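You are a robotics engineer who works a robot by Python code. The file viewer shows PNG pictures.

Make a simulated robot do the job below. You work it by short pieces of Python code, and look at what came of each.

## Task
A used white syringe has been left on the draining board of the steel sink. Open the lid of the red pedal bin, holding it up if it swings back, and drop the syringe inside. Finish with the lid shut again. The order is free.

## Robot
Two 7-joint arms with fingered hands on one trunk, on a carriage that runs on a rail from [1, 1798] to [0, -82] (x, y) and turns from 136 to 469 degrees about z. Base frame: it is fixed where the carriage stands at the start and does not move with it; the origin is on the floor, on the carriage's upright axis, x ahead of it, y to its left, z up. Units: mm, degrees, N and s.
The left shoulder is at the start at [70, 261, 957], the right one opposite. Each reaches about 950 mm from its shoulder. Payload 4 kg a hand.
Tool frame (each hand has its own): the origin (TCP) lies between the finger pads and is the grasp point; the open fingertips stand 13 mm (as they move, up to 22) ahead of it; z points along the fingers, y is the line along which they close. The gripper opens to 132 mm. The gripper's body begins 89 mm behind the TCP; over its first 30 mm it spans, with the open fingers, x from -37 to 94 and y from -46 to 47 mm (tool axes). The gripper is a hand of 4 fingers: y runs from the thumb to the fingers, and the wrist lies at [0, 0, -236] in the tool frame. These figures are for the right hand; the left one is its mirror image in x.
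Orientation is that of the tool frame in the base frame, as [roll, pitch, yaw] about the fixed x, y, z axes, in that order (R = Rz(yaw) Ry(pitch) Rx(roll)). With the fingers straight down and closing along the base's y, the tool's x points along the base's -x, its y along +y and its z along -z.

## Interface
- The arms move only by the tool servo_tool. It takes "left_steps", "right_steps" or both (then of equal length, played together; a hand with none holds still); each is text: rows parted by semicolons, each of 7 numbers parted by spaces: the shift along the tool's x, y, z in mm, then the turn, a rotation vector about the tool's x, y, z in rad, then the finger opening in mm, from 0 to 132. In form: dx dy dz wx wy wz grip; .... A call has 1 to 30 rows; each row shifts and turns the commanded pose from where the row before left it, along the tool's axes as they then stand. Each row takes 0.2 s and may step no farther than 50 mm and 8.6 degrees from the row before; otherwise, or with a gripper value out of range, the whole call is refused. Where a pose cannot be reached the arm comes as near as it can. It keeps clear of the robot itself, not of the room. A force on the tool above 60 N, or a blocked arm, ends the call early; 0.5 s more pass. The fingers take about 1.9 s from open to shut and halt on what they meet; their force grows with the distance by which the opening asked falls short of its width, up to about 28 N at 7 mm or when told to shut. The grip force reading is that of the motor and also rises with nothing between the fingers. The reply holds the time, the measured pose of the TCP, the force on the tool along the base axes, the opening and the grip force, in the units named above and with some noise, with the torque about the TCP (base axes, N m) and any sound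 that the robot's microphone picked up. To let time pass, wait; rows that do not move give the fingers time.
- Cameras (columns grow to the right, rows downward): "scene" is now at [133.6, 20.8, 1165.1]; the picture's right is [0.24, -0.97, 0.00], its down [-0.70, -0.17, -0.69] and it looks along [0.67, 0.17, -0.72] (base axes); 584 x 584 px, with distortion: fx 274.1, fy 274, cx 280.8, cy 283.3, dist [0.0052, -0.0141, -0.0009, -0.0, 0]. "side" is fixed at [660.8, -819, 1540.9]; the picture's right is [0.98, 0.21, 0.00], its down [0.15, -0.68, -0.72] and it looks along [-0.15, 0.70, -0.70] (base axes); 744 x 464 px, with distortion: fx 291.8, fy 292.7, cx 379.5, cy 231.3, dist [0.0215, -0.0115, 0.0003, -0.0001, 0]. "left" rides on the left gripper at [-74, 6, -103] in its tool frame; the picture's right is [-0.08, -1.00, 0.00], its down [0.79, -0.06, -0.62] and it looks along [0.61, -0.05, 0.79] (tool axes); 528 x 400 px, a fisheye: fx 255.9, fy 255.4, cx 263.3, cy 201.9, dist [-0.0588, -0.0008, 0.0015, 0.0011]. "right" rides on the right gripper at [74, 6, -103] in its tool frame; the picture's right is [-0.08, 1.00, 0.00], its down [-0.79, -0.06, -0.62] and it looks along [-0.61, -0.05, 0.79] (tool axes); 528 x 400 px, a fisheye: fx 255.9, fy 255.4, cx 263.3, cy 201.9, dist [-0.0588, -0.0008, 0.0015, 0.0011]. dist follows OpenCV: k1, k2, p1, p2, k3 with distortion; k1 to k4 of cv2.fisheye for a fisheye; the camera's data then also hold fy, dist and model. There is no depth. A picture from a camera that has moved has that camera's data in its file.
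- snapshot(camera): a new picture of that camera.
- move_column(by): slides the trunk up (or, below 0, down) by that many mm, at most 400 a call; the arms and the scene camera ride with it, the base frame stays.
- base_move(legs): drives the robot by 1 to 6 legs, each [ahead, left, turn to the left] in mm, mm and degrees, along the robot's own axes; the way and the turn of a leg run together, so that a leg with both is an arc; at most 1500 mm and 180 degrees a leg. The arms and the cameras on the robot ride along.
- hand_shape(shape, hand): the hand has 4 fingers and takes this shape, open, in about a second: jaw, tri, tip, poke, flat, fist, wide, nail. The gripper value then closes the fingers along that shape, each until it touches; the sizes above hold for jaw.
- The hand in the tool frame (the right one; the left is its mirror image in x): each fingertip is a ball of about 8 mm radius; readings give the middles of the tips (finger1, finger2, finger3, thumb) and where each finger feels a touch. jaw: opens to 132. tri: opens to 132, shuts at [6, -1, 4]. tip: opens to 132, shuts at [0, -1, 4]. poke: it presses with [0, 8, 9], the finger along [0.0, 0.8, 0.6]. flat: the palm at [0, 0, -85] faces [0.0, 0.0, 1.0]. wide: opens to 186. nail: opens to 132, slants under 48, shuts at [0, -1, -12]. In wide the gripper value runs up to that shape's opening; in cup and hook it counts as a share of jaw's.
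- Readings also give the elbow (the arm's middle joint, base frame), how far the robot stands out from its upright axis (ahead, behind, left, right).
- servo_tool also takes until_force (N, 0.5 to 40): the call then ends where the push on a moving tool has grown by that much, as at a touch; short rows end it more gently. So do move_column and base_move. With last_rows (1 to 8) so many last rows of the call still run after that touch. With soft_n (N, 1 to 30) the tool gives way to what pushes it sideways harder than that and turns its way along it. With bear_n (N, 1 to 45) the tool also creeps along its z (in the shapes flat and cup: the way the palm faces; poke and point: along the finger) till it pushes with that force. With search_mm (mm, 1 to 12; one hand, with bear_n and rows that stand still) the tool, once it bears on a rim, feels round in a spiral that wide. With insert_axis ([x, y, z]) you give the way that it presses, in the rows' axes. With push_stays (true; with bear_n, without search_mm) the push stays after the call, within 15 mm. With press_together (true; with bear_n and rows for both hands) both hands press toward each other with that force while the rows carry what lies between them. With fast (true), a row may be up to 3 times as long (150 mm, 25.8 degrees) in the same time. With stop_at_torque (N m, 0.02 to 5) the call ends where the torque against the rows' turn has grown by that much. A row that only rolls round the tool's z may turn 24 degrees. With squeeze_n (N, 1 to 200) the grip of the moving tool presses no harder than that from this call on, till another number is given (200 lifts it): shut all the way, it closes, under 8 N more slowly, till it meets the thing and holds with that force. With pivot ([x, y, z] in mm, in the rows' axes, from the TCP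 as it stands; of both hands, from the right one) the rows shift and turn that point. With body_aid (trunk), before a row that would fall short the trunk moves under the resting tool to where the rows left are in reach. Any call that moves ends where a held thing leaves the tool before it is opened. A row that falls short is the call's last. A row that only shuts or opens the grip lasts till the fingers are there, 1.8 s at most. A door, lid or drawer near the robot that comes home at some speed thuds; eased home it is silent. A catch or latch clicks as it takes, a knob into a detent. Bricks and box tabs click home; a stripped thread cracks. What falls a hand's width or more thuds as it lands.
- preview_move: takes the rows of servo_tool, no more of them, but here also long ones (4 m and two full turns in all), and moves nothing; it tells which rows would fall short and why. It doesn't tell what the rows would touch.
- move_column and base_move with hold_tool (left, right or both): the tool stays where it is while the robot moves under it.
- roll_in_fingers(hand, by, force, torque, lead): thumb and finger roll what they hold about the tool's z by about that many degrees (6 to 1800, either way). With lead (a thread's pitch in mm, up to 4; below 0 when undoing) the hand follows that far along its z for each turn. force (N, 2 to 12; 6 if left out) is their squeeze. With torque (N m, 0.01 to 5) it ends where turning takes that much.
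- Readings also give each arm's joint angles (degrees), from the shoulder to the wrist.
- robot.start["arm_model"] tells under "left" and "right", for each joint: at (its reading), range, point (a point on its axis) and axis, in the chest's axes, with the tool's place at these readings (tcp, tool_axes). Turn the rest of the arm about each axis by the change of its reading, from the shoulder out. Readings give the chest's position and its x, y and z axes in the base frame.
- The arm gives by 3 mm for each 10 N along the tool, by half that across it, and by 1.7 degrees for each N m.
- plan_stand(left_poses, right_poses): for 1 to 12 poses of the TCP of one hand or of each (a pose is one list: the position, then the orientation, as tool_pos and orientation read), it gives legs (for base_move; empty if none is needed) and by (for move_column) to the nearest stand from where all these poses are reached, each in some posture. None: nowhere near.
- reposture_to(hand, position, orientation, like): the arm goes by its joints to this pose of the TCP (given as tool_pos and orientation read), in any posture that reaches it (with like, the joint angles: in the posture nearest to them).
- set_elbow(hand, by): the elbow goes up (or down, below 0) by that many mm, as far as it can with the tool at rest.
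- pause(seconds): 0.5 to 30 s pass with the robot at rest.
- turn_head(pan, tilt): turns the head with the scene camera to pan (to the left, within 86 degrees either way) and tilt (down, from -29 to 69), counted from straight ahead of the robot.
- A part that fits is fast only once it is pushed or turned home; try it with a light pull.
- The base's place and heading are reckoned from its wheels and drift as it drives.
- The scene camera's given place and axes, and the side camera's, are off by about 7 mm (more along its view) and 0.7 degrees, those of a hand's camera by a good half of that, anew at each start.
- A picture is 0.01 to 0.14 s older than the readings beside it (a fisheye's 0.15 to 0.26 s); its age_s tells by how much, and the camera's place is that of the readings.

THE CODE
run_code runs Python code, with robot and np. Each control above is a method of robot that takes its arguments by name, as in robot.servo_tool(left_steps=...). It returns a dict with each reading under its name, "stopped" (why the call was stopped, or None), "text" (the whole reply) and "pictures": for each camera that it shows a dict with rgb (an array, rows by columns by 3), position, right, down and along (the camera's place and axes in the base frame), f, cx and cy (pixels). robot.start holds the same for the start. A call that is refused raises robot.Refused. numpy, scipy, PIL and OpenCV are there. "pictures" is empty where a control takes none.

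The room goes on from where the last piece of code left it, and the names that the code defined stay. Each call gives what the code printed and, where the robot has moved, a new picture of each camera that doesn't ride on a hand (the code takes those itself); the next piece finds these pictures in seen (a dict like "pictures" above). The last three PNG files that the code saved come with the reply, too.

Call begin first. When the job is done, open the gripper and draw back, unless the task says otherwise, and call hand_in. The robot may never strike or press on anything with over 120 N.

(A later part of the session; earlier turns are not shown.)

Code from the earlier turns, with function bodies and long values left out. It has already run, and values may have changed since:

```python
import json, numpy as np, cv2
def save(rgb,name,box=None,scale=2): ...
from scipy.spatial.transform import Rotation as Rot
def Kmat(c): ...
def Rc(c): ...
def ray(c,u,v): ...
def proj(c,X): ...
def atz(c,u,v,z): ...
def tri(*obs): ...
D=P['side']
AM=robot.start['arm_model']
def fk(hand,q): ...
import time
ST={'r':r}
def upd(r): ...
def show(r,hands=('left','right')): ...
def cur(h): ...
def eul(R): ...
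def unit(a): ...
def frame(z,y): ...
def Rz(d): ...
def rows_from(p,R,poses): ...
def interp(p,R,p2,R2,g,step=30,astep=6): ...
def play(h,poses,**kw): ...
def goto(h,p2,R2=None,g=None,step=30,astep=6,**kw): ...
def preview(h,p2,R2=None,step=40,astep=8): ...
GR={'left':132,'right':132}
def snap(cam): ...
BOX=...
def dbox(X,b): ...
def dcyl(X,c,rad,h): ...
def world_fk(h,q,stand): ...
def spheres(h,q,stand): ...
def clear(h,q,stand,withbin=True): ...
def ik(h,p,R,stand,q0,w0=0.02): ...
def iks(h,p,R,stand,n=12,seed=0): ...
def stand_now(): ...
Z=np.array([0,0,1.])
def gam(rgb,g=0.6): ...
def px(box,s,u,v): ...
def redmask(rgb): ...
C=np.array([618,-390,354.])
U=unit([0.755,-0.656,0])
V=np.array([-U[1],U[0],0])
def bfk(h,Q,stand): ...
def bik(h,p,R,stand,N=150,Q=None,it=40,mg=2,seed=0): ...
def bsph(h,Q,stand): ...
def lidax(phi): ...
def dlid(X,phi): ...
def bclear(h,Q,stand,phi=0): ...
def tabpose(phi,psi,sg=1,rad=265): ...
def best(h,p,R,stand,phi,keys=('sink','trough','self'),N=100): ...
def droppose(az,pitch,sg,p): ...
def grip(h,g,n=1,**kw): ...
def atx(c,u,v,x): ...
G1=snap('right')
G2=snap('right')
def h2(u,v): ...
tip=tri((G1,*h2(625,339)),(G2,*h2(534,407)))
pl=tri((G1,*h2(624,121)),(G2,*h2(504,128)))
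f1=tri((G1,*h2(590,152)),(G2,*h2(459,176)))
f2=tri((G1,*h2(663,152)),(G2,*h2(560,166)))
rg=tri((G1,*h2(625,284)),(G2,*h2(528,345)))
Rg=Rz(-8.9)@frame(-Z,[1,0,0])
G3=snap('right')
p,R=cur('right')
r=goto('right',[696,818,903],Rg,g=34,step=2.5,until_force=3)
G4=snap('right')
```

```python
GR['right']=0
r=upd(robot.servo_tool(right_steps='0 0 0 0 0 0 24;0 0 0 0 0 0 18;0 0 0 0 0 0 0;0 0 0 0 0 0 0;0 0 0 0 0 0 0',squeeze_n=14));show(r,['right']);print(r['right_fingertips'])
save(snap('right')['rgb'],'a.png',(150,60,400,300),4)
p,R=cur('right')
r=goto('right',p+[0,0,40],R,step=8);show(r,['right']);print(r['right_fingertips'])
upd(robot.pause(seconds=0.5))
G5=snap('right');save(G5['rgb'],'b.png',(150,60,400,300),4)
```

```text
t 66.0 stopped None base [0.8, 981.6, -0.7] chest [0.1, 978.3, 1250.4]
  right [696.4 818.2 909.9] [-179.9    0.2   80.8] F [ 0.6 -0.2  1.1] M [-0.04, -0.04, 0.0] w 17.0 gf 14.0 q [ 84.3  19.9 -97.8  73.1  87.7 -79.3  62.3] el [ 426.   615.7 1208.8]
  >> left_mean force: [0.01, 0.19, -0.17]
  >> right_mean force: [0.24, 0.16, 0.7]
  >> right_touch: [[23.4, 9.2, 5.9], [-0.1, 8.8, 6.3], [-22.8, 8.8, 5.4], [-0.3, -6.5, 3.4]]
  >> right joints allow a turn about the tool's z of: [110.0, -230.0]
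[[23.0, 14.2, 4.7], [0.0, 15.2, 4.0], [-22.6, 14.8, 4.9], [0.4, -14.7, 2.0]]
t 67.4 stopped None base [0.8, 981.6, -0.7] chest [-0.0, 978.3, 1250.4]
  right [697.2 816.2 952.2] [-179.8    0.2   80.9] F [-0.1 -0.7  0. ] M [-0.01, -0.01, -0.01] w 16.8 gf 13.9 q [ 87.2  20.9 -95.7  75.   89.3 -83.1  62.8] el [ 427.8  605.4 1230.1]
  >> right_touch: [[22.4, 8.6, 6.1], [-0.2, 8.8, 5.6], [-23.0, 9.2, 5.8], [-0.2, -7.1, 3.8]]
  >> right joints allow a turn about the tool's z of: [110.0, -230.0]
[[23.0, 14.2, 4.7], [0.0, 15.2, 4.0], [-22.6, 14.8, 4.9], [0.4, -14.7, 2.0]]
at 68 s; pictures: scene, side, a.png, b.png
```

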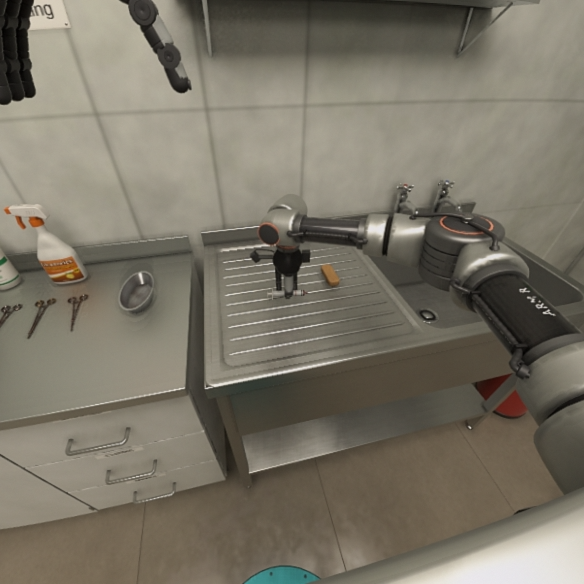

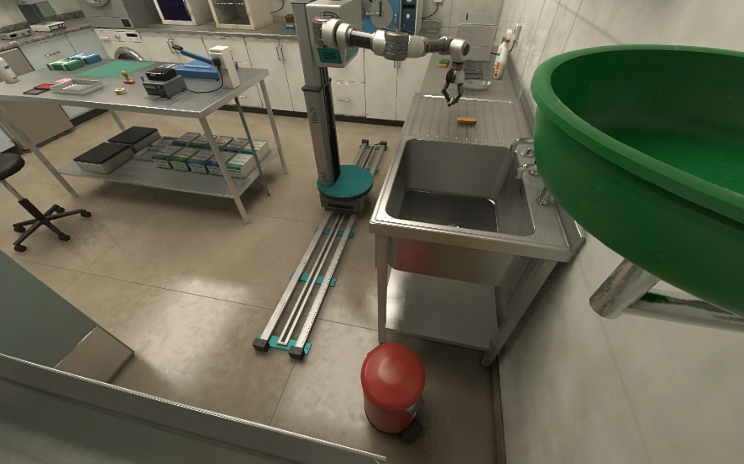

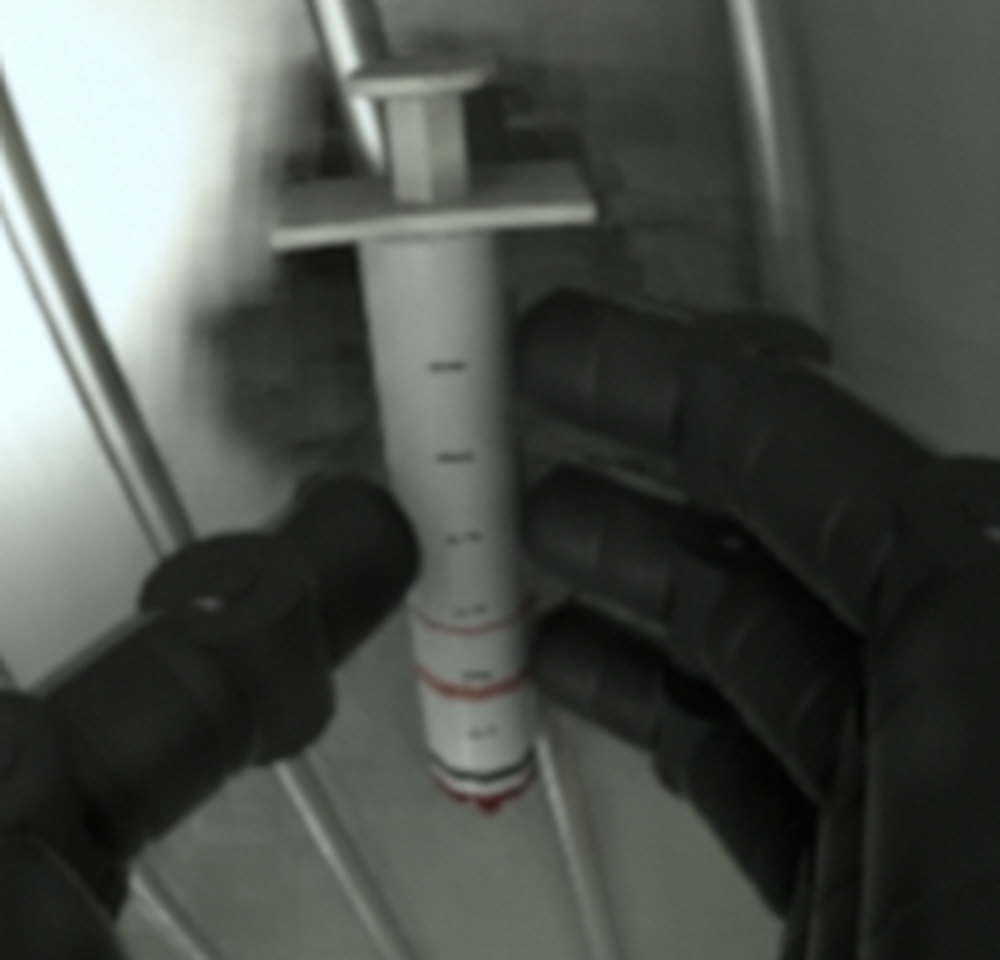

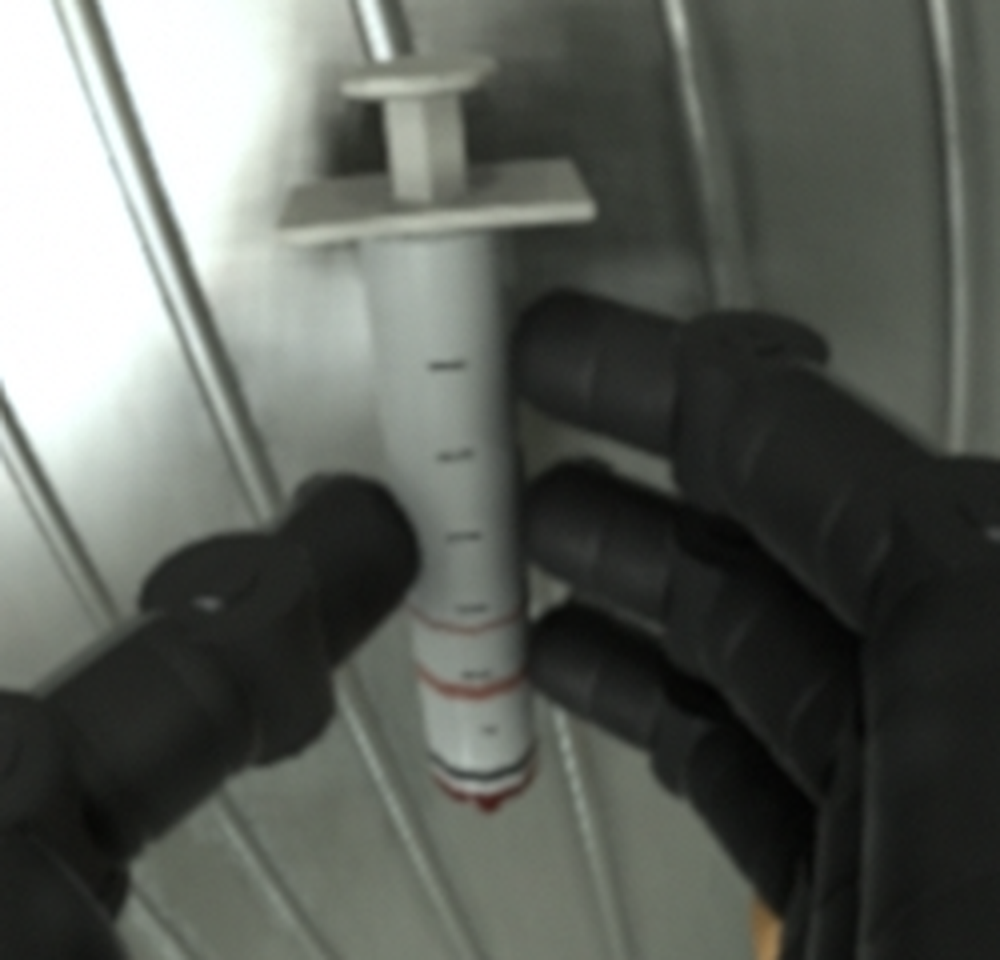

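```python
r=goto('right',[600,780,1080],Rg,step=20);show(r,['right'])
def track(h,q,poses,stand):
    out=[]
    for p,R,*_ in poses:
        Q=bik(h,np.array(p,float),R,stand,Q=[q],it=14,mg=0)
        if not len(Q): return out
        q=Q[0];out.append(q)
    return out
def test(h,q0,q1):
    st=(0,0,0,0);p0,R0_,_,_=world_fk(h,q0,st);p1,R1,pts,_=world_fk(h,q1,st)
    T=track(h,q0,interp(p0,R0_,p1,R1,0,10,3),st)
    print(np.array(T[-1]),np.array(q1),world_fk(h,T[-1],st)[2][3],pts[3])
test('right',[109.7,51.7,-86.7,116.6,109.7,-100.8,66.7],[96.1,25.4,-95.3,88.9,95.6,-87.6,71.6])
test('right',[96.1,25.4,-95.3,88.9,95.6,-87.6,71.6],[84.2,19.9,-97.8,73.2,87.7,-79.3,62.3])
test('right',[-15.3,146.7,47.1,75.2,-37.3,114,119.7],[-32,120.5,37.4,91.5,-64.6,90.8,84.4])
test('right',[-32,120.5,37.4,91.5,-64.6,90.8,84.4],[-53.4,124.7,32.7,83.7,-65.4,68.2,73.2])
test('right',[-67.1,146.5,-3.8,64.2,-12.5,45.8,22.8],[-24.7,135.2,9.3,92.6,-47.8,69.7,73.9])
test('right',[-24.7,135.2,9.3,92.6,-47.8,69.7,73.9],[-2.9,133.1,10.6,102.1,-46.8,86.8,66.2])
```

```text
t 70.3 stopped None base [0.7, 981.6, -0.7] chest [0.9, 979.1, 1249.0]
  right [ 599.2  780.5 1076. ] [-180.    -0.3   81.1] F [-0.3 -0.1 -0.4] M [0.0, 0.04, -0.01] w 16.7 gf 14.3 q [ 99.1  36.9 -91.7 103.9  98.  -91.6  75.5] el [ 379.9  514.5 1299.3]
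  >> right_touch: [[22.9, 9.0, 6.6], [0.3, 9.0, 5.7], [-23.1, 9.5, 6.1], [0.4, -7.2, 3.8]]
  >> right joints allow a turn about the tool's z of: [100.0, -240.0]
[ 95.6  25.4 -94.6  88.9  95.2 -88.1  71.6] [ 96.1  25.4 -95.3  88.9  95.6 -87.6  71.6] [ 418.5 -392.8   32. ] [ 418.3 -392.6   34.5]
[ 85.3  19.8 -99.7  73.2  89.1 -78.2  62.3] [ 84.2  19.9 -97.8  73.2  87.7 -79.3  62.3] [ 429.5 -357.8  -34.9] [ 428.7 -358.6  -40.6]
[-32.7 120.1  38.6  91.5 -65.1  91.3  84.6] [-32.  120.5  37.4  91.5 -64.6  90.8  84.4] [ 200.7 -573.6  158.2] [ 200.  -572.4  161.1]
[-55.  123.6  35.9  83.5 -67.3  69.7  73.9] [-53.4 124.7  32.7  83.7 -65.4  68.2  73.2] [ 265.8 -561.4  106.1] [ 267.1 -557.8  113.6]
[-21.9 147.   -5.5  95.2 -32.   60.3  62.8] [-24.7 135.2   9.3  92.6 -47.8  69.7  73.9] [ 214.9 -466.5  276.8] [ 210.  -520.   230.5]
[ -2.8 133.3  10.4 102.1 -46.6  86.6  66. ] [ -2.9 133.1  10.6 102.1 -46.8  86.8  66.2] [ 113.5 -528.4  257.7] [ 113.8 -529.2  256.9]
at 70 s; pictures: scene, side
```

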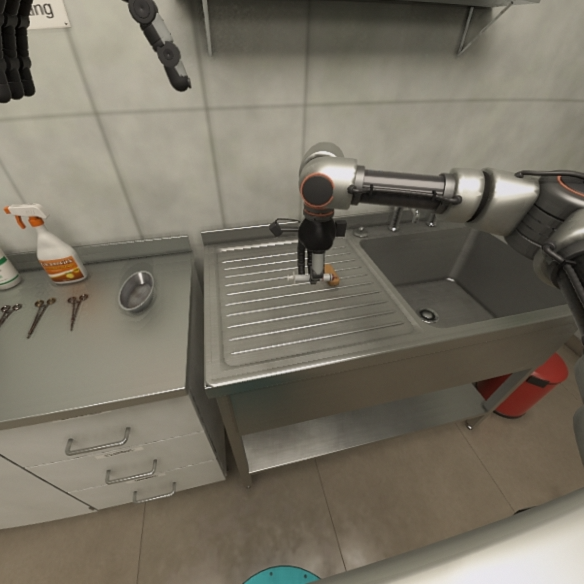

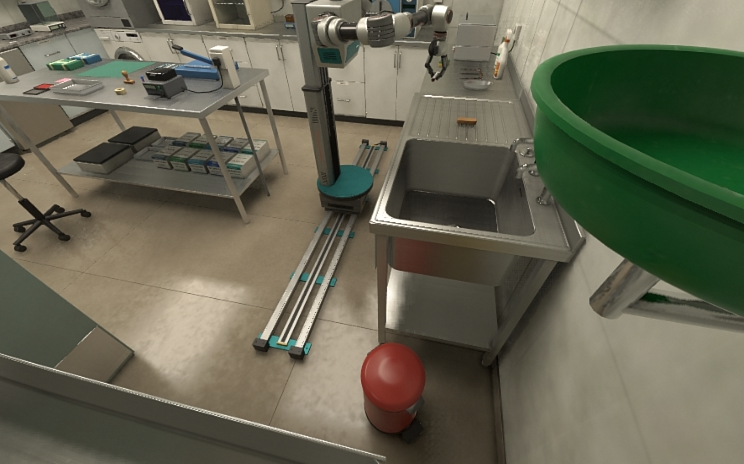

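```python
def btrack(h,Q,poses,stand):
    # min-norm tracking of many start postures, without dropping any
    lo,hi=np.array(AM[h]['range']).T;Q=np.array(Q,float);T=[];ok=np.ones(len(Q),bool)
    for p,R,*_ in poses:
        for k in range(4):
            pp,RR,pts,axs=bfk(h,Q,stand)
            e=np.c_[p-pp,300*Rot.from_matrix(R@RR.transpose(0,2,1)).as_rotvec()]
            J=np.concatenate([np.cross(axs,pp[:,None]-pts),300*axs],2).transpose(0,2,1)
            Q=Q+np.degrees(np.einsum('nji,nj->ni',J,np.linalg.solve(J@J.transpose(0,2,1)+25*np.eye(6),e[...,None])[...,0]))
        ok&=np.linalg.norm(e,axis=1)<2;T.append(Q.copy())
    return np.stack(T,1),ok
loL,hiL=np.array(AM['left']['range']).T
res=[]
t0=time.time()
for hd in (-50,-55,-60,-65):
  for cz in (600,700,800,900):
    st=(0,-80,hd,cz)
    for psi0,psi1 in ((10,30),(10,45),(20,45)):
      for sg in (1,-1):
        phis=np.linspace(0,65,14);poses=[tabpose(f,psi0+(psi1-psi0)*min(1,f/65),sg) for f in phis]
        Q=bik('left',*poses[0],st,120)
        if not len(Q): continue
        T,ok=btrack('left',Q,poses,st)
        mg=np.minimum(T-loL,hiL-T).min((1,2))
        o=bclear('left',T.reshape(-1,7),st);sk=o['sink'].reshape(len(Q),-1).min(1);sf=o['self'].reshape(len(Q),-1).min(1)
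        sc=np.where(ok,np.minimum(np.minimum(sk,sf+20),mg*8+20),-999);i=sc.argmax()
        res.append((round(sc[i]),hd,cz,psi0,psi1,sg,round(sk[i]),round(sf[i]),round(mg[i]),T[i,0].round(),T[i,-1].round()))
print(time.time()-t0)
for hd in (-50,-55,-60,-65):
    for x in sorted([a for a in res if a[1]==hd],key=lambda a:-a[0])[:6]: print(*x)
```

```text
39.34980511665344
47 -50 800 20 45 1 47 60 4 [ 46.  -7.   7.  50. -13. -77.  98.] [  28.  -19.   -0.  120.  -25. -101.   86.]
46 -50 800 20 45 -1 48 59 3 [ 46.  -7.   7.  50. -13. -76. -82.] [  29.  -20.    0.  120.  -26. -101.  -95.]
38 -50 800 10 45 -1 41 57 2 [ 57.  -5.   7.  31. -11. -78. -80.] [  29.  -21.    1.  120.  -27. -101.  -96.]
33 -50 900 20 45 -1 33 68 3 [ 50.  -4.   4.  25. -11. -56. -77.] [ 17. -20.   2. 116. -23. -85. -94.]
29 -50 900 20 45 1 29 78 8 [ 49.  -3.  -1.  26.  -6. -56. 105.] [ 15. -15.  -2. 117. -21. -87.  92.]
23 -50 700 10 45 -1 51 67 0 [ 59.  -7.  10.  45. -13. -94. -83.] [  44.  -19.    0.  119.  -29. -115.  -97.]
54 -55 800 20 45 1 54 69 8 [ 42.  -4.  10.  59. -12. -80.  97.] [  27.  -15.    3.  125.  -24. -104.   86.]
54 -55 800 20 45 -1 54 69 8 [ 42.  -4.  10.  59. -12. -80. -83.] [  28.  -15.    3.  125.  -24. -104.  -94.]
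52 -55 800 10 45 1 52 64 6 [ 51.  -2.  12.  44. -12. -85.  97.] [  28.  -17.    5.  125.  -26. -103.   84.]
50 -55 800 10 45 -1 50 67 7 [ 51.  -2.  11.  45. -11. -85. -82.] [  28.  -16.    4.  125.  -25. -104.  -95.]
41 -55 900 20 45 -1 41 80 7 [ 43.  -1.   9.  40. -11. -63. -79.] [ 15. -16.   5. 121. -22. -87. -92.]
32 -55 900 20 45 1 32 93 12 [ 42.   0.   3.  41.  -6. -63. 103.] [ 13. -11.   1. 121. -19. -89.  94.]
66 -60 800 10 45 1 66 69 8 [ 47.   0.  18.  53. -14. -89.  94.] [  28.  -15.   10.  129.  -26. -105.   81.]
59 -60 800 20 45 1 59 81 8 [ 38.  -0.  14.  66. -11. -84.  96.] [  26.  -11.    7.  129.  -22. -107.   87.]
59 -60 800 20 45 -1 59 81 8 [ 38.  -0.  14.  66. -11. -84. -84.] [  26.  -11.    6.  129.  -22. -107.  -93.]
58 -60 800 10 45 -1 58 79 8 [ 46.   2.  14.  54. -10. -89. -84.] [  27.  -12.    7.  129.  -23. -107.  -94.]
50 -60 900 20 45 1 50 91 9 [ 37.   1.  13.  50. -10. -67.  99.] [ 13. -14.   9. 125. -20. -89.  88.]
49 -60 900 10 30 1 49 79 8 [ 47.   4.  13.  33.  -8. -71.  99.] [  24.  -13.   12.  118.  -22. -107.   86.]
80 -65 800 10 45 1 80 76 8 [ 43.   3.  24.  60. -15. -92.  92.] [  28.  -13.   16.  133.  -25. -107.   79.]
63 -65 800 20 45 1 68 91 5 [ 35.   3.  19.  73. -10. -86.  94.] [  25.   -8.   12.  133.  -21. -110.   86.]
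61 -65 800 10 45 -1 65 93 5 [ 41.   6.  17.  62.  -9. -93. -85.] [  25.   -7.   11.  133.  -21. -110.  -94.]
59 -65 800 20 45 -1 63 96 5 [ 34.   3.  17.  73.  -9. -87. -84.] [  25.   -6.   11.  134.  -20. -110.  -92.]
58 -65 900 10 30 1 58 92 6 [ 41.   7.  17.  45.  -7. -76.  97.] [  22.   -9.   16.  122.  -19. -109.   86.]
58 -65 900 10 45 1 58 98 11 [ 41.   7.  17.  45.  -7. -76.  97.] [ 12. -12.  15. 129. -19. -91.  87.]
at 70 s; pictures: none, as the robot has not moved
```

```python
def handpts(p,R,w=20):
    L=[([0,0,-115],48),([0,0,-170],42),([80,6,-112],26),([0,0,-236],52),([-50,0,-125],22)]
    for x in (-23,23): L+=[([x,w/2+8,4],10),([x,50,-25],12),([x,42,-70],12)]
    L+=[([0,-w/2-8,4],10),([0,-58,-25],13),([0,-42,-70],13),([55,0,5],16),([-55,0,5],8)]
    return p+np.array([a for a,b in L],float)@R.T,np.array([b for a,b in L])
for phi in (55,65):
  for hd,cz in ((-55,800),(-60,800),(-55,750),(-60,750)):
    sh=Rz(hd)@[70,-261,0]+[0,-80,cz];out=[]
    for az in range(0,50,5):
      for pitch in (10,20,30,40):
        for du in range(0,70,10):
          for dv in range(-70,10,10):
            if np.hypot(du,dv)>62: continue
            for dz in (70,90,110):
              p,R=droppose(az,pitch,-1,C+du*U+dv*V+dz*Z)
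              rch=np.linalg.norm(p-236*R[:,2]-sh)
              if rch>690: continue
              X,rad=handpts(p,R)
              out.append((round(min((dlid(X,phi)-rad).min(),(dcyl(X,C,123,352)-rad).min()+10)),round(rch),az,pitch,du,dv,dz))
    out.sort(key=lambda a:-a[0]);print(phi,hd,cz,out[:3])
```

```text
55 -55 800 [(-11, 678, 20, 10, 10, -60, 70), (-11, 679, 25, 20, 10, -60, 70), (-12, 683, 25, 10, 0, -60, 70)]
55 -60 800 [(-15, 690, 20, 10, 0, -60, 70), (-18, 678, 15, 10, 0, -60, 70), (-18, 686, 15, 10, 10, -60, 70)]
55 -55 750 [(0, 688, 25, 10, 30, -50, 70), (0, 683, 30, 10, 10, -60, 70), (-2, 688, 35, 20, 10, -60, 70)]
55 -60 750 [(-4, 689, 25, 10, 10, -60, 70), (-11, 675, 20, 10, 10, -60, 70), (-11, 680, 25, 20, 10, -60, 70)]
65 -55 800 [(6, 685, 30, 20, 10, -60, 90), (4, 687, 20, 20, 30, -50, 70), (4, 683, 25, 10, 0, -60, 70)]
65 -60 800 [(-4, 690, 20, 10, 0, -60, 70), (-5, 689, 20, 10, 10, -60, 90), (-6, 687, 20, 20, 10, -60, 70)]
65 -55 750 [(19, 688, 25, 10, 30, -50, 70), (19, 683, 30, 10, 10, -60, 70), (19, 688, 35, 20, 10, -60, 70)]
65 -60 750 [(10, 689, 25, 10, 10, -60, 70), (6, 687, 30, 20, 10, -60, 90), (4, 687, 20, 20, 30, -50, 70)]
at 70 s; pictures: none, as the robot has not moved
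```

```python
L0,rad0=handpts(np.zeros(3),np.eye(3))
def dropsearch(phi,hd,cz,maxr=55,rmax=685,dzs=(80,110,140,170),sgs=(1,-1)):
    sh=Rz(hd)@[70,-261,0]+[0,-80,cz];out=[]
    G=np.array([(du,dv,dz) for du in range(-10,70,10) for dv in range(-70,10,10) for dz in dzs if np.hypot(du,dv)<=maxr])
    Pp=C+G@np.array([U,V,Z])
    for sg in sgs:
      for az in range(0,60,5):
        for pitch in (0,10,20,30,40):
            _,R=droppose(az,pitch,sg,C);X=Pp[:,None]+L0@R.T
            rch=np.linalg.norm(Pp-236*R[:,2]-sh,axis=1)
            c=np.minimum((dlid(X,phi)-rad0).min(1),(dcyl(X,C,123,352)-rad0).min(1)+10);c[rch>rmax]=-999
            i=c.argmax();out.append((round(c[i]),round(rch[i]),sg,az,pitch,*map(int,G[i])))
    return sorted(out,key=lambda a:-a[0])
for phi in (55,65,75):
  for hd,cz in ((-50,800),(-55,800),(-60,800),(-55,700)):
    print(phi,hd,cz,dropsearch(phi,hd,cz,sgs=(1,))[0],dropsearch(phi,hd,cz,sgs=(-1,))[0])
```

```text
55 -50 800 (-7, 610, 1, 10, 40, 10, -40, 170) (-3, 589, -1, 5, 40, -10, -50, 140)
55 -55 800 (-7, 631, 1, 10, 40, 10, -40, 170) (-3, 610, -1, 5, 40, -10, -50, 140)
55 -60 800 (-7, 652, 1, 10, 40, 10, -40, 170) (-3, 631, -1, 5, 40, -10, -50, 140)
55 -55 700 (0, 681, 1, 25, 0, 30, -40, 80) (6, 685, -1, 30, 0, 20, -50, 80)
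65 -50 800 (10, 679, 1, 30, 20, 20, -50, 80) (11, 682, -1, 35, 20, 20, -50, 110)
65 -55 800 (0, 681, 1, 20, 30, 50, -20, 170) (0, 681, -1, 20, 30, 50, -20, 170)
65 -60 800 (-8, 679, 1, 15, 30, 40, -30, 170) (-9, 685, -1, 25, 20, 20, -50, 140)
65 -55 700 (21, 684, 1, 30, 10, 30, -40, 80) (25, 685, -1, 30, 0, 20, -50, 80)
75 -50 800 (45, 683, 1, 30, 30, 50, -20, 170) (45, 683, -1, 30, 30, 50, -20, 170)
75 -55 800 (31, 680, 1, 25, 30, 40, -30, 170) (31, 680, -1, 25, 30, 40, -30, 170)
75 -60 800 (19, 677, 1, 20, 30, 30, -40, 170) (19, 677, -1, 20, 30, 30, -40, 170)
75 -55 700 (43, 684, 1, 30, 10, 50, -20, 170) (43, 683, -1, 25, 10, 50, -20, 110)
at 70 s; pictures: none, as the robot has not moved
```

```python
t0=time.time()
rng=np.random.default_rng(1)
for phi in (75,85):
  for hd in (-42,-50,-58):
    for cz in (750,820,880):
      row=[]
      for psi in (30,45,60,75):
        st=(0,-80,hd,cz)
        Q0=np.array([25,-15,5,125,-25,-100,86.])+rng.uniform(-1,1,(24,7))*[15,15,40,5,20,10,20]
        Q=bik('left',*tabpose(phi,psi,1),st,Q=Q0,it=20,mg=0)
        if not len(Q): row.append('  -  ');continue
        o=bclear('left',Q,st);mg=np.minimum(Q-loL,hiL-Q).min(1)
        sc=np.minimum(o['sink'],mg*8+20);i=sc.argmax();row.append('%d:%d/%d'%(psi,o['sink'][i],mg[i]))
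      print(phi,hd,cz,row)
print(time.time()-t0)
```

```text
75 -42 750 ['  -  ', '45:57/1', '60:50/5', '75:53/6']
75 -42 820 ['  -  ', '45:57/5', '60:50/5', '75:53/4']
75 -42 880 ['30:83/4', '45:57/6', '60:50/4', '75:53/4']
75 -50 750 ['  -  ', '45:57/0', '60:50/4', '75:53/5']
75 -50 820 ['  -  ', '45:57/5', '60:50/4', '75:53/4']
75 -50 880 ['30:83/3', '45:57/6', '60:50/4', '75:53/6']
75 -58 750 ['  -  ', '45:57/0', '60:50/2', '75:53/0']
75 -58 820 ['  -  ', '45:57/5', '60:50/4', '75:53/4']
75 -58 880 ['30:83/2', '45:57/6', '60:50/4', '75:53/6']
85 -42 750 ['  -  ', '  -  ', '60:59/7', '75:58/5']
85 -42 820 ['  -  ', '45:51/4', '60:59/7', '75:58/10']
85 -42 880 ['30:59/0', '45:51/3', '60:59/9', '75:58/6']
85 -50 750 ['  -  ', '  -  ', '60:59/1', '  -  ']
85 -50 820 ['  -  ', '45:51/4', '60:59/3', '75:58/4']
85 -50 880 ['30:59/0', '45:51/5', '60:59/7', '75:58/11']
85 -58 750 ['  -  ', '  -  ', '  -  ', '  -  ']
85 -58 820 ['  -  ', '45:51/2', '  -  ', '75:59/0']
85 -58 880 ['  -  ', '45:51/3', '60:59/1', '75:58/5']
3.4213788509368896
at 70 s; pictures: none, as the robot has not moved
```

```python
loR,hiR=np.array(AM['right']['range']).T
st=(0,-80,-48,820)
print(dropsearch(75,-48,820,sgs=(-1,))[:4]);print(dropsearch(75,-45,800,sgs=(-1,),dzs=(80,110))[:4])
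pD,RD=droppose(30,30,-1,C+40*U-30*V+150*Z)
pM,RM=droppose(20,30,-1,pD-170*RD[:,2]*[1,1,0]+[0,0,10])
pS,RS=droppose(-15,35,-1,[300,-500,560])
print(pD,pM)
poses=interp(pS,RS,pM,RM,0,25,4)+interp(pM,RM,pD,RD,0,25,4)
Q=bik('right',pS,RS,st,200)
T,ok=btrack('right',Q,poses,st)
mg=np.minimum(T-loR,hiR-T).min((1,2));o=bclear('right',T.reshape(-1,7),st,75)
o={k:v.reshape(len(Q),-1).min(1) for k,v in o.items()}
sc=np.where(ok,np.minimum(np.minimum(o['trough'],o['self']+20),mg*6+20),-999)
for i in np.argsort(-sc)[:8]: print(round(sc[i]),round(mg[i]),{k:round(o[k][i]) for k in('trough','self','lid')},Q[i].round(),T[i,-1].round(),bfk('right',Q[i:i+1],st)[2][0,3])
```

```text
[(45, 679, -1, 30, 30, 50, -20, 170), (43, 680, -1, 30, 20, 50, -20, 170), (41, 683, -1, 35, 20, 40, -30, 170), (41, 681, -1, 35, 30, 40, -30, 170)]
[(50, 681, -1, 30, 20, 50, -20, 110), (50, 684, -1, 35, 20, 40, -30, 110), (48, 678, -1, 30, 30, 50, -20, 110), (48, 679, -1, 35, 30, 40, -30, 110)]
[ 628.5 -438.9  504. ] [ 501.  -512.5  514. ]
76 9 {'trough': 87, 'self': 83, 'lid': 37} [  9.   8. -38. 138.   3. -85. 102.] [ 50. -11. -44.  60.  62. -54.  50.] [-118.5 -389.   456.3]
74 9 {'trough': 87, 'self': 101, 'lid': 37} [ 16.  21. -47. 139.   5. -81. 117.] [ 55.  -6. -57.  61.  72. -46.  54.] [-149.9 -468.7  483. ]
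74 9 {'trough': 87, 'self': 104, 'lid': 37} [ 17.  23. -49. 139.   5. -80. 120.] [ 56.  -5. -60.  61.  74. -45.  55.] [-153.9 -481.8  489.7]
74 9 {'trough': 87, 'self': 105, 'lid': 37} [ 18.  23. -50. 139.   5. -80. 120.] [ 57.  -5. -60.  62.  75. -44.  55.] [-154.9 -485.1  491.5]
65 8 {'trough': 87, 'self': 73, 'lid': 37} [  5.  -1. -33. 138.   1. -88.  91.] [ 47. -15. -36.  59.  56. -59.  46.] [ -90.3 -334.   451.4]
62 7 {'trough': 87, 'self': 72, 'lid': 37} [  4.  -2. -32. 138.   1. -88.  90.] [ 47. -16. -34.  59.  55. -59.  46.] [ -85.8 -326.1  451.6]
59 6 {'trough': 87, 'self': 71, 'lid': 37} [  4.  -3. -31. 138.   1. -88.  88.] [ 47. -17. -33.  59.  54. -60.  45.] [ -82.4 -320.3  451.9]
54 6 {'trough': 54, 'self': 76, 'lid': 37} [   8.    6.  -11.  133. -157.   85.  -99.] [  49.  -17.  -18.   36. -121.   58. -162.] [-115.3 -389.5  456.7]
at 70 s; pictures: none, as the robot has not moved
```

```python
print('table legs',atz(D,246,221,0),atz(D,285,173,0),'top corner',atz(D,199,113,900),atz(D,269,71,900))
BOX['table']=([-2400,500,0],[-750,1700,1200]);BOX['door']=([-1000,-1200,0],[-740,-430,2100]);BOX['shelf']=([760,100,1450],[1100,1000,2000])
stB=(0,-80,-58,820)
pL,RL=tabpose(0,15,1);pL=np.array([590,-375,530.])
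QL=bik('left',pL,RL,stB,Q=[[30,-5,15,95,-15,-90,95]]);print(QL,{k:v.round() for k,v in bclear('left',QL,stB).items()})
poses=interp(pL,RL,tabpose(0,15,1)[0]+[0,0,100],RL,0,20)+interp(tabpose(0,15,1)[0]+[0,0,100],RL,tabpose(0,15,1)[0],RL,0,20)+[tabpose(f,15+f*35/75,1) for f in np.linspace(0,75,16)]
Q=bik('left',pL,RL,stB,Q=np.array([30,-5,15,95,-15,-90,95.])+np.linspace(-1,1,9)[:,None]*[5,-12,25,0,-10,0,-10])
T,ok=btrack('left',Q,poses,stB)
mg=np.minimum(T-loL,hiL-T).min((1,2));o=bclear('left',T.reshape(-1,7),stB);o={k:v.reshape(len(Q),-1).min(1) for k,v in o.items()}
for i in range(len(Q)): print(ok[i],Q[i].round(),T[i,-17].round(),T[i,-1].round(),round(mg[i]),round(o['sink'][i]),round(o['self'][i]))
```

```text
table legs [-713.5  616.2    0. ] [-709.7 1304.2    0. ] top corner [-597.8  494.6  900. ] [-576.1 1233.4  900. ]
[] {'sink': array([], dtype=float64), 'trough': array([], dtype=float64), 'wallx': array([], dtype=float64), 'wally': array([], dtype=float64), 'floor': array([], dtype=float64), 'taps': array([], dtype=float64), 'table': array([], dtype=float64), 'door': array([], dtype=float64), 'shelf': array([], dtype=float64), 'bin': array([], dtype=float64), 'lid': array([], dtype=float64), 'self': array([], dtype=float64)}
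Traceback (most recent call last):
  File "code28", line 10, in <module>
    mg=np.minimum(T-loL,hiL-T).min((1,2));o=bclear('left',T.reshape(-1,7),stB);o={k:v.reshape(len(Q),-1).min(1) for k,v in o.items()}
                                                                                    ~~~~~~~~~^^^^^^^^^^^
ValueError: cannot reshape array of size 0 into shape (0,newaxis)
at 70 s; pictures: none, as the robot has not moved
```

```python
BOX['table']=([-2400,480,0],[-570,1260,1200])
pL=np.array([640,-410,540.]);RL=tabpose(0,50,1)[1]
pT,RT=tabpose(0,15,1);R25=tabpose(0,22,1)[1]
poses=interp(pL,RL,pT+[0,0,70],R25,0,20,4)+interp(pT+[0,0,70],R25,pT,RT,0,20,4)+[tabpose(f,15+f*35/75,1) for f in np.linspace(0,75,16)]
for stB in ((0,-80,-58,820),(0,-80,-53,820)):
    Q=bik('left',pL,RL,stB,Q=np.array([25,-5,15,105,-15,-90,95.])+np.linspace(-1,1,9)[:,None]*[5,-12,25,0,-10,0,-10])
    T,ok=btrack('left',Q,poses,stB)
    mg=np.minimum(T-loL,hiL-T).min((1,2));o=bclear('left',T.reshape(-1,7),stB);o={k:v.reshape(len(Q),-1).min(1) for k,v in o.items()}
    for i in range(len(Q)): print(ok[i],Q[i].round(),T[i,-17].round(),T[i,-1].round(),round(mg[i]),round(o['sink'][i]),round(o['self'][i]))
```

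```text
True [ 15.   7.  -6. 120. -11. -87. 110.] [ 40.   9.  -6.  59.   6. -84. 108.] [  15.    5.  -10.  139.  -15. -107.  109.] 5 -3 132
True [ 15.   2.  -3. 120. -13. -87. 106.] [ 41.   7.  -2.  58.   3. -84. 105.] [  15.    1.   -8.  139.  -17. -106.  103.] 5 13 119
True [ 16.  -2.  -0. 119. -15. -86. 101.] [ 41.   5.   2.  57.  -1. -84. 103.] [  16.   -4.   -5.  138.  -20. -105.   98.] 6 26 106
True [ 17.  -6.   3. 119. -17. -85.  96.] [ 42.   2.   6.  56.  -5. -83. 100.] [  17.   -9.   -2.  138.  -22. -104.   92.] 6 38 93
True [ 18. -11.   6. 119. -19. -84.  91.] [ 43.   0.  11.  55.  -9. -83.  98.] [  18.  -14.    1.  137.  -25. -102.   87.] 7 50 81
True [ 20. -15.  10. 118. -21. -83.  87.] [ 44.  -2.  15.  54. -13. -82.  96.] [  19.  -19.    4.  137.  -27. -100.   81.] 4 54 69
True [ 21. -19.  14. 118. -22. -82.  82.] [ 45.  -4.  20.  54. -17. -81.  93.] [ 21. -24.   8. 136. -30. -98.  76.] -1 54 60
True [ 22. -21.  15. 118. -23. -81.  80.] [ 45.  -4.  22.  53. -19. -81.  92.] [ 22. -26.   9. 136. -31. -97.  74.] -3 54 56
True [ 22. -21.  15. 118. -23. -81.  80.] [ 45.  -4.  22.  53. -19. -81.  93.] [ 22. -26.   9. 136. -30. -97.  74.] -3 54 56
True [ 18.   4. -11. 116. -12. -86. 110.] [ 46.   4. -11.  50.   6. -80. 108.] [  17.    2.  -15.  135.  -15. -105.  108.] 9 -2 117
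True [ 18.  -0.  -8. 115. -14. -85. 106.] [ 46.   3.  -7.  49.   3. -80. 106.] [  17.   -2.  -12.  134.  -18. -104.  103.] 10 11 105
True [ 18.  -5.  -5. 115. -16. -85. 101.] [ 46.   1.  -2.  48.  -1. -80. 104.] [  18.   -7.   -9.  134.  -21. -103.   98.] 10 23 94
True [ 19.  -9.  -2. 114. -18. -84.  97.] [ 47.  -1.   2.  47.  -5. -79. 101.] [  18.  -12.   -7.  133.  -23. -102.   92.] 11 32 82
True [ 20. -13.   2. 114. -20. -83.  92.] [ 47.  -3.   7.  46.  -9. -79.  99.] [  19.  -17.   -3.  133.  -26. -100.   87.] 6 42 71
True [ 21. -18.   6. 114. -22. -81.  87.] [ 48.  -5.  11.  45. -13. -78.  97.] [ 20. -22.  -0. 132. -28. -98.  82.] 1 51 61
True [ 22. -21.   9. 113. -23. -80.  83.] [ 49.  -6.  15.  45. -16. -77.  96.] [ 21. -26.   3. 132. -30. -96.  77.] -3 54 55
True [ 22. -21.   8. 113. -23. -80.  84.] [ 49.  -6.  15.  45. -16. -77.  96.] [ 21. -26.   3. 132. -30. -96.  78.] -3 54 55
True [ 22. -20.   8. 113. -23. -80.  84.] [ 49.  -6.  14.  45. -16. -77.  96.] [ 21. -25.   2. 132. -30. -96.  78.] -2 54 56
at 70 s; pictures: none, as the robot has not moved
```

```python
r=upd(robot.move_column(by=140))
r=upd(robot.base_move(legs=[[0,0,-88]]));show(r)
st=stand_now()
qLs=np.array([18,-10,5,117,-18,-84,92.]);qRs=np.array([18,22,-48,132,5,-78,117.])
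for h,q in (('left',qLs),('right',qRs)):
    q0=np.array(r[h+'_joint angles']);Qs=q0+(q-q0)*np.linspace(0,1,30)[:,None]
    print(h,world_fk(h,q,st)[0],{k:round(v.min()) for k,v in bclear(h,Qs,st).items()})
```

```text
t 76.6 stopped None base [-3.1, 979.6, -88.5] chest [0.2, 978.0, 1389.8]
  left [  97.   505.6 1592.3] [179.9   0.   91.8] F [-0.2 -0.5  0.2] M [-0.01, 0.0, 0.02] w 131.9 gf 0.0 q [ 140.9   14.5 -104.8   58.1  -46.6  114.8  -43.1] el [ 338.6  679.5 1671. ]
  right [-174.2  373.7 1217.7] [-179.9   -0.4   -6.8] F [0.4 0.2 1.1] M [-0.01, -0.01, -0.02] w 15.3 gf 14.1 q [ 98.8  37.  -91.3 104.   97.9 -91.8  75.6] el [-445.8  585.5 1436.6]
  >> right_touch: [[22.3, 8.6, 6.4], [0.6, 9.4, 6.6], [-22.7, 9.2, 6.2], [0.0, -7.6, 4.6]]
left [ 375.1  360.9 1103.5] {'sink': 251, 'trough': 1132, 'wallx': 671, 'wally': 1406, 'floor': 984, 'taps': 486, 'table': 558, 'door': 1064, 'shelf': 361, 'bin': 1070, 'lid': 1047, 'self': 85}
right [ -53.7  432.  1102.3] {'sink': 558, 'trough': 1133, 'wallx': 1042, 'wally': 1434, 'floor': 993, 'taps': 855, 'table': 96, 'door': 931, 'shelf': 763, 'bin': 1222, 'lid': 1200, 'self': 135}
at 77 s; pictures: scene, side
```

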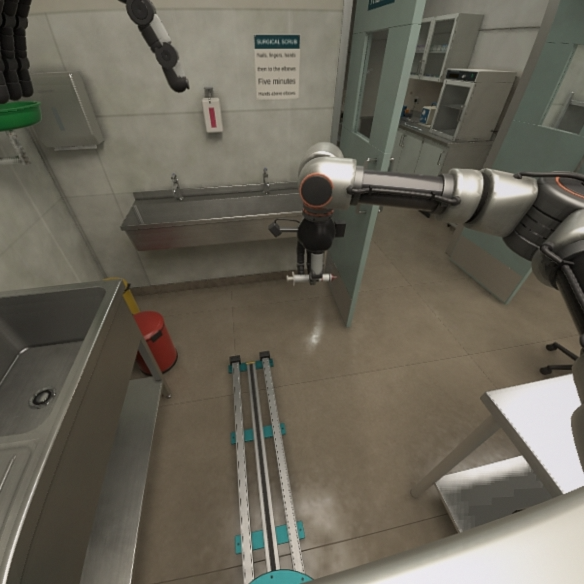

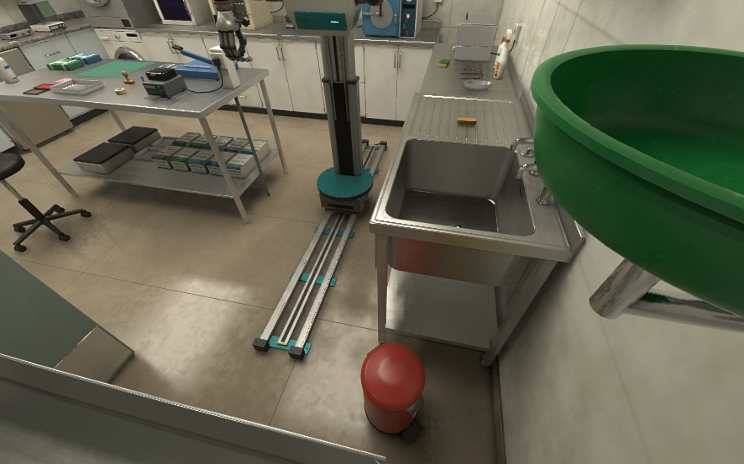

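```python
def repost(h,q):
    p,R,_,_=world_fk(h,q,stand_now())
    return upd(robot.reposture_to(hand=h,position=list(map(float,p)),orientation=eul(R),like=list(map(float,q))))
try:
    r=repost('left',qLs);show(r)
except robot.Refused as e: print('refused',e)
save(snap('right')['rgb'],'a.png',(150,60,400,300),3)
```

```text
t 81.1 stopped None base [-3.1, 979.6, -88.5] chest [-0.2, 977.1, 1389.5]
  left [ 375.   360.3 1103.7] [179.7  49.5 106.8] F [0.5 0.6 0. ] M [0.02, -0.01, 0.0] w 131.9 gf 0.1 q [ 19.8  37.2 -31.3 121.3   3.7 -85.3 144.4] el [ 480.5  793.8 1111.7]
  right [-173.3  372.8 1218. ] [180.   -0.3  -6.7] F [ 0.5 -0.6 -0.8] M [0.0, -0.02, 0.03] w 14.9 gf 14.0 q [ 98.9  36.9 -91.5 103.9  97.9 -91.7  75.6] el [-448.8  585.1 1437.8]
  >> right_touch: [[22.5, 8.4, 6.0], [-0.2, 9.0, 5.9], [-22.6, 8.5, 6.2], [-0.2, -7.4, 3.3]]
at 81 s; pictures: scene, side, a.png
```

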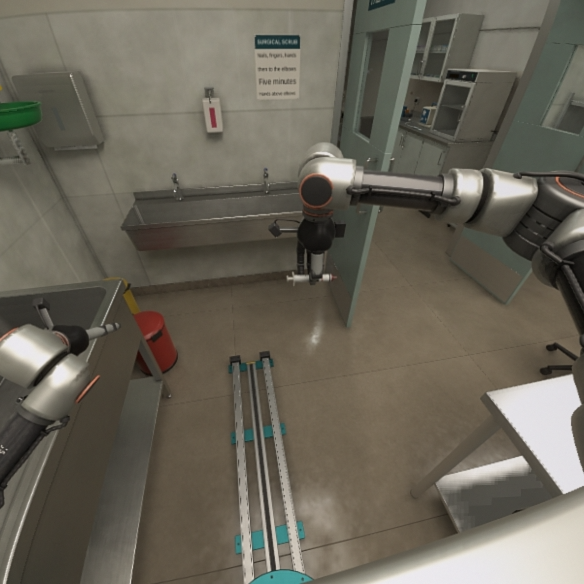

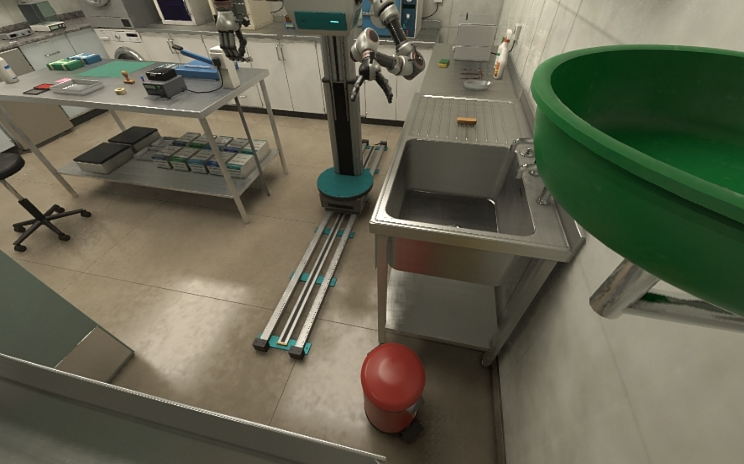

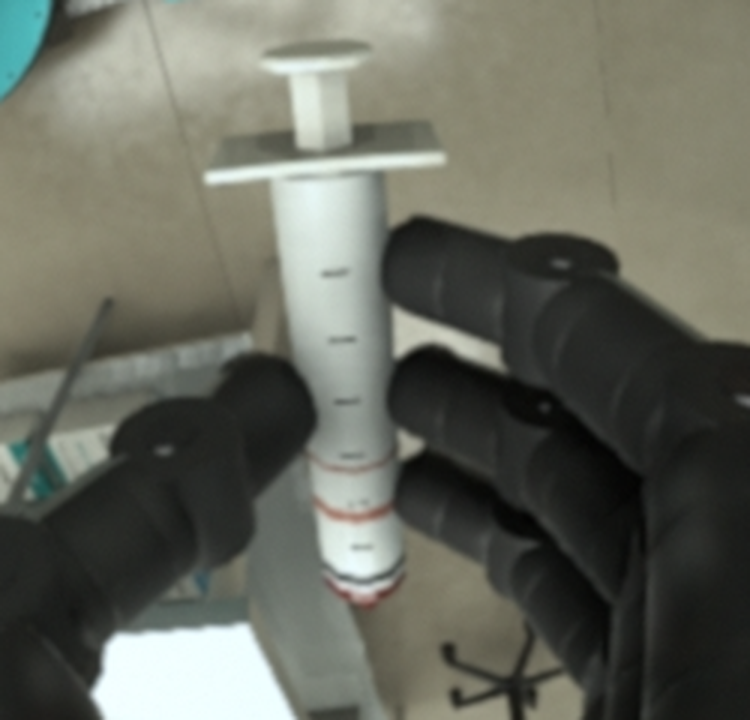

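```python
print(ST['r']['right_fingertips'])
G6=snap('right')
a=G5['rgb'][60:300,180:340];b=G6['rgb'][60:300,180:340]
save(np.hstack([a,b]),'a.png',None,4)
try:
    r=repost('left',qLs);show(r);print(r['right_fingertips'])
except robot.Refused as e: print('refused',e)
```

```text
[[22.8, 13.8, 5.1], [0.1, 14.0, 3.7], [-23.3, 14.2, 4.7], [-0.2, -13.3, 2.2]]
t 81.6 stopped None base [-3.1, 979.6, -88.5] chest [-0.0, 977.3, 1389.5]
  left [ 374.3  360.7 1104. ] [179.5  49.3 106.8] F [-0.2 -0.2 -0.3] M [0.01, 0.01, 0.05] w 131.9 gf 0.0 q [ 20.   37.1 -31.4 121.    3.7 -85.3 144.3] el [ 479.8  792.7 1112.1]
  right [-173.2  372.9 1218.2] [180.   -0.3  -6.7] F [0.2 0.1 0.7] M [-0.04, 0.0, 0.02] w 14.9 gf 14.1 q [ 98.9  36.9 -91.5 103.9  97.9 -91.7  75.6] el [-448.8  585.1 1437.8]
  >> right_touch: [[22.9, 9.1, 5.8], [0.4, 8.7, 7.1], [-22.6, 8.6, 5.6], [0.7, -6.5, 3.2]]
[[22.8, 13.8, 5.1], [0.1, 14.0, 3.7], [-23.3, 14.2, 4.7], [-0.2, -13.3, 2.2]]
at 82 s; pictures: scene, side, a.png
```

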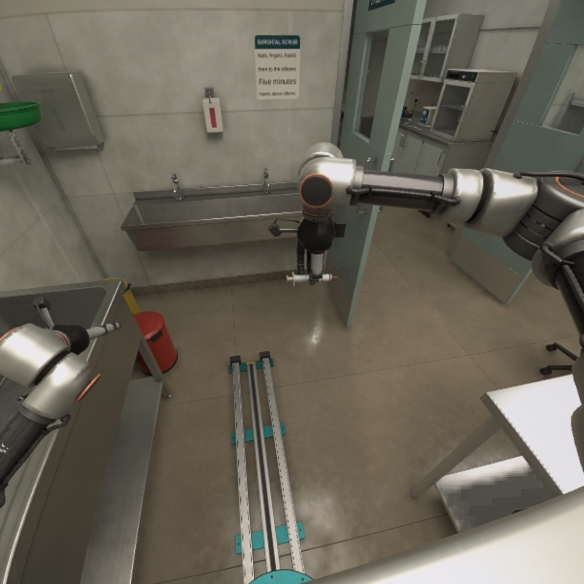

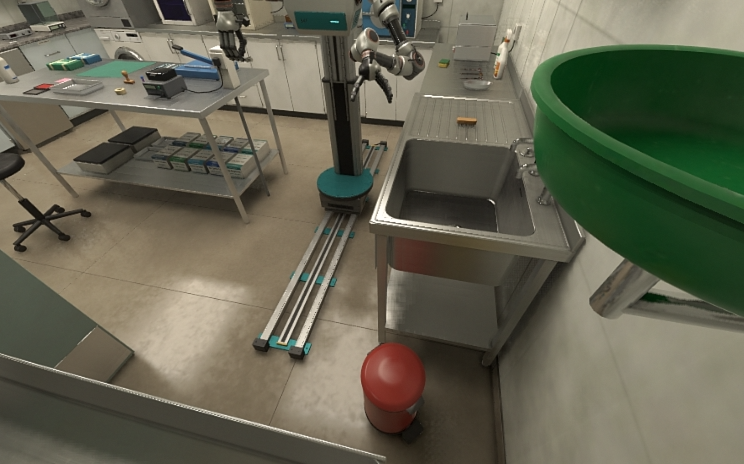

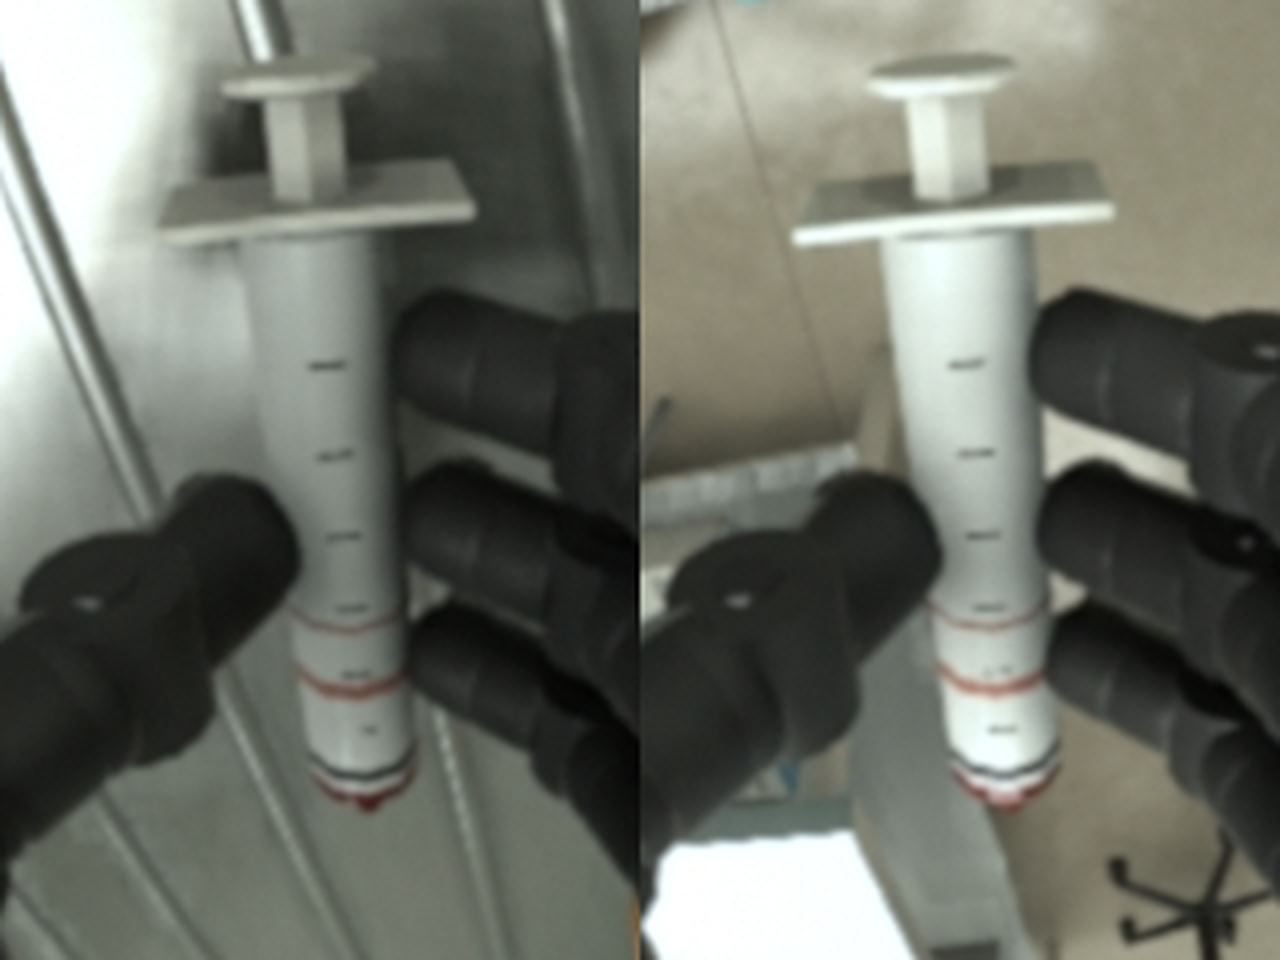

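```python
print(robot.preview_move(left_steps='0 0 5 0 0 0 132')['text'])
r=upd(robot.set_elbow(hand='left',by=-120));show(r,['left'])
st=stand_now();p,R=cur('left')
Q=bik('left',p,R,st,Q=np.array([20,10,-10,120,-10,-86,110.])+np.linspace(-1,1,13)[:,None]*[0,-35,30,0,-15,0,-35])
for q,e in zip(Q,bfk('left',Q,st)[2][:,3]): print(q,e)
```

```text
every row is in reach
left fingertips at the last pose, as now bent (base frame): [[452.0, 360.0, 1115.0], [448.0, 374.0, 1097.0], [443.0, 389.0, 1080.0], [304.0, 331.0, 1097.0]]
t 82.8 stopped None base [-3.0, 979.6, -88.5] chest [-0.6, 978.6, 1389.4]
  left [ 374.1  360.8 1103.8] [179.7  49.2 106.6] F [-0.3 -0.6 -0.3] M [-0.01, 0.01, -0.01] w 131.9 gf 0.0 q [ 15.2  11.5 -10.8 118.8  -7.5 -87.3 115.6] el [ 337.1  791.4 1044. ]
  >> left hand out of reach, approached as far as the arm can: row 1
  >> right_touch: [[22.9, 8.5, 5.7], [-0.1, 9.6, 5.9], [-23.3, 9.1, 6.3], [0.3, -6.5, 3.6]]
[ 22.1  42.2 -35.8 121.8   6.1 -84.3 149.6] [ 502.   789.5 1131.7]
[ 19.6  37.4 -30.7 121.4   4.1 -85.4 144.1] [ 478.7  793.  1110.3]
[ 17.7  32.  -25.8 120.9   1.8 -86.4 138. ] [ 451.2  795.5 1090. ]
[ 16.3  26.3 -21.1 120.4  -0.7 -87.1 131.6] [ 420.2  796.5 1072.1]
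[ 15.4  20.4 -16.7 119.9  -3.4 -87.5 125.1] [ 386.6  796.  1057.7]
[ 15.1  14.4 -12.4 119.3  -6.1 -87.5 118.6] [ 351.4  793.8 1047.3]
[ 15.2   8.4  -8.2 118.7  -9.  -87.3 112. ] [ 315.4  790.  1041.2]
[ 15.7   2.5  -4.1 118.2 -11.7 -86.7 105.6] [ 279.5  784.8 1039.5]
[ 16.7  -3.3   0.1 117.6 -14.5 -85.8  99.3] [ 244.4  778.2 1042.1]
[ 18.   -8.9   4.3 117.1 -17.1 -84.7  93.1] [ 210.8  770.5 1048.6]
[ 19.7 -14.2   8.7 116.6 -19.5 -83.3  87.1] [ 179.3  761.9 1058.7]
[ 21.8 -19.2  13.1 116.1 -21.8 -81.8  81.4] [ 150.6  752.8 1071.7]
[ 22.6 -21.   14.9 116.  -22.6 -81.2  79.3] [ 140.4  749.2 1077.4]
at 83 s; pictures: scene, side
```

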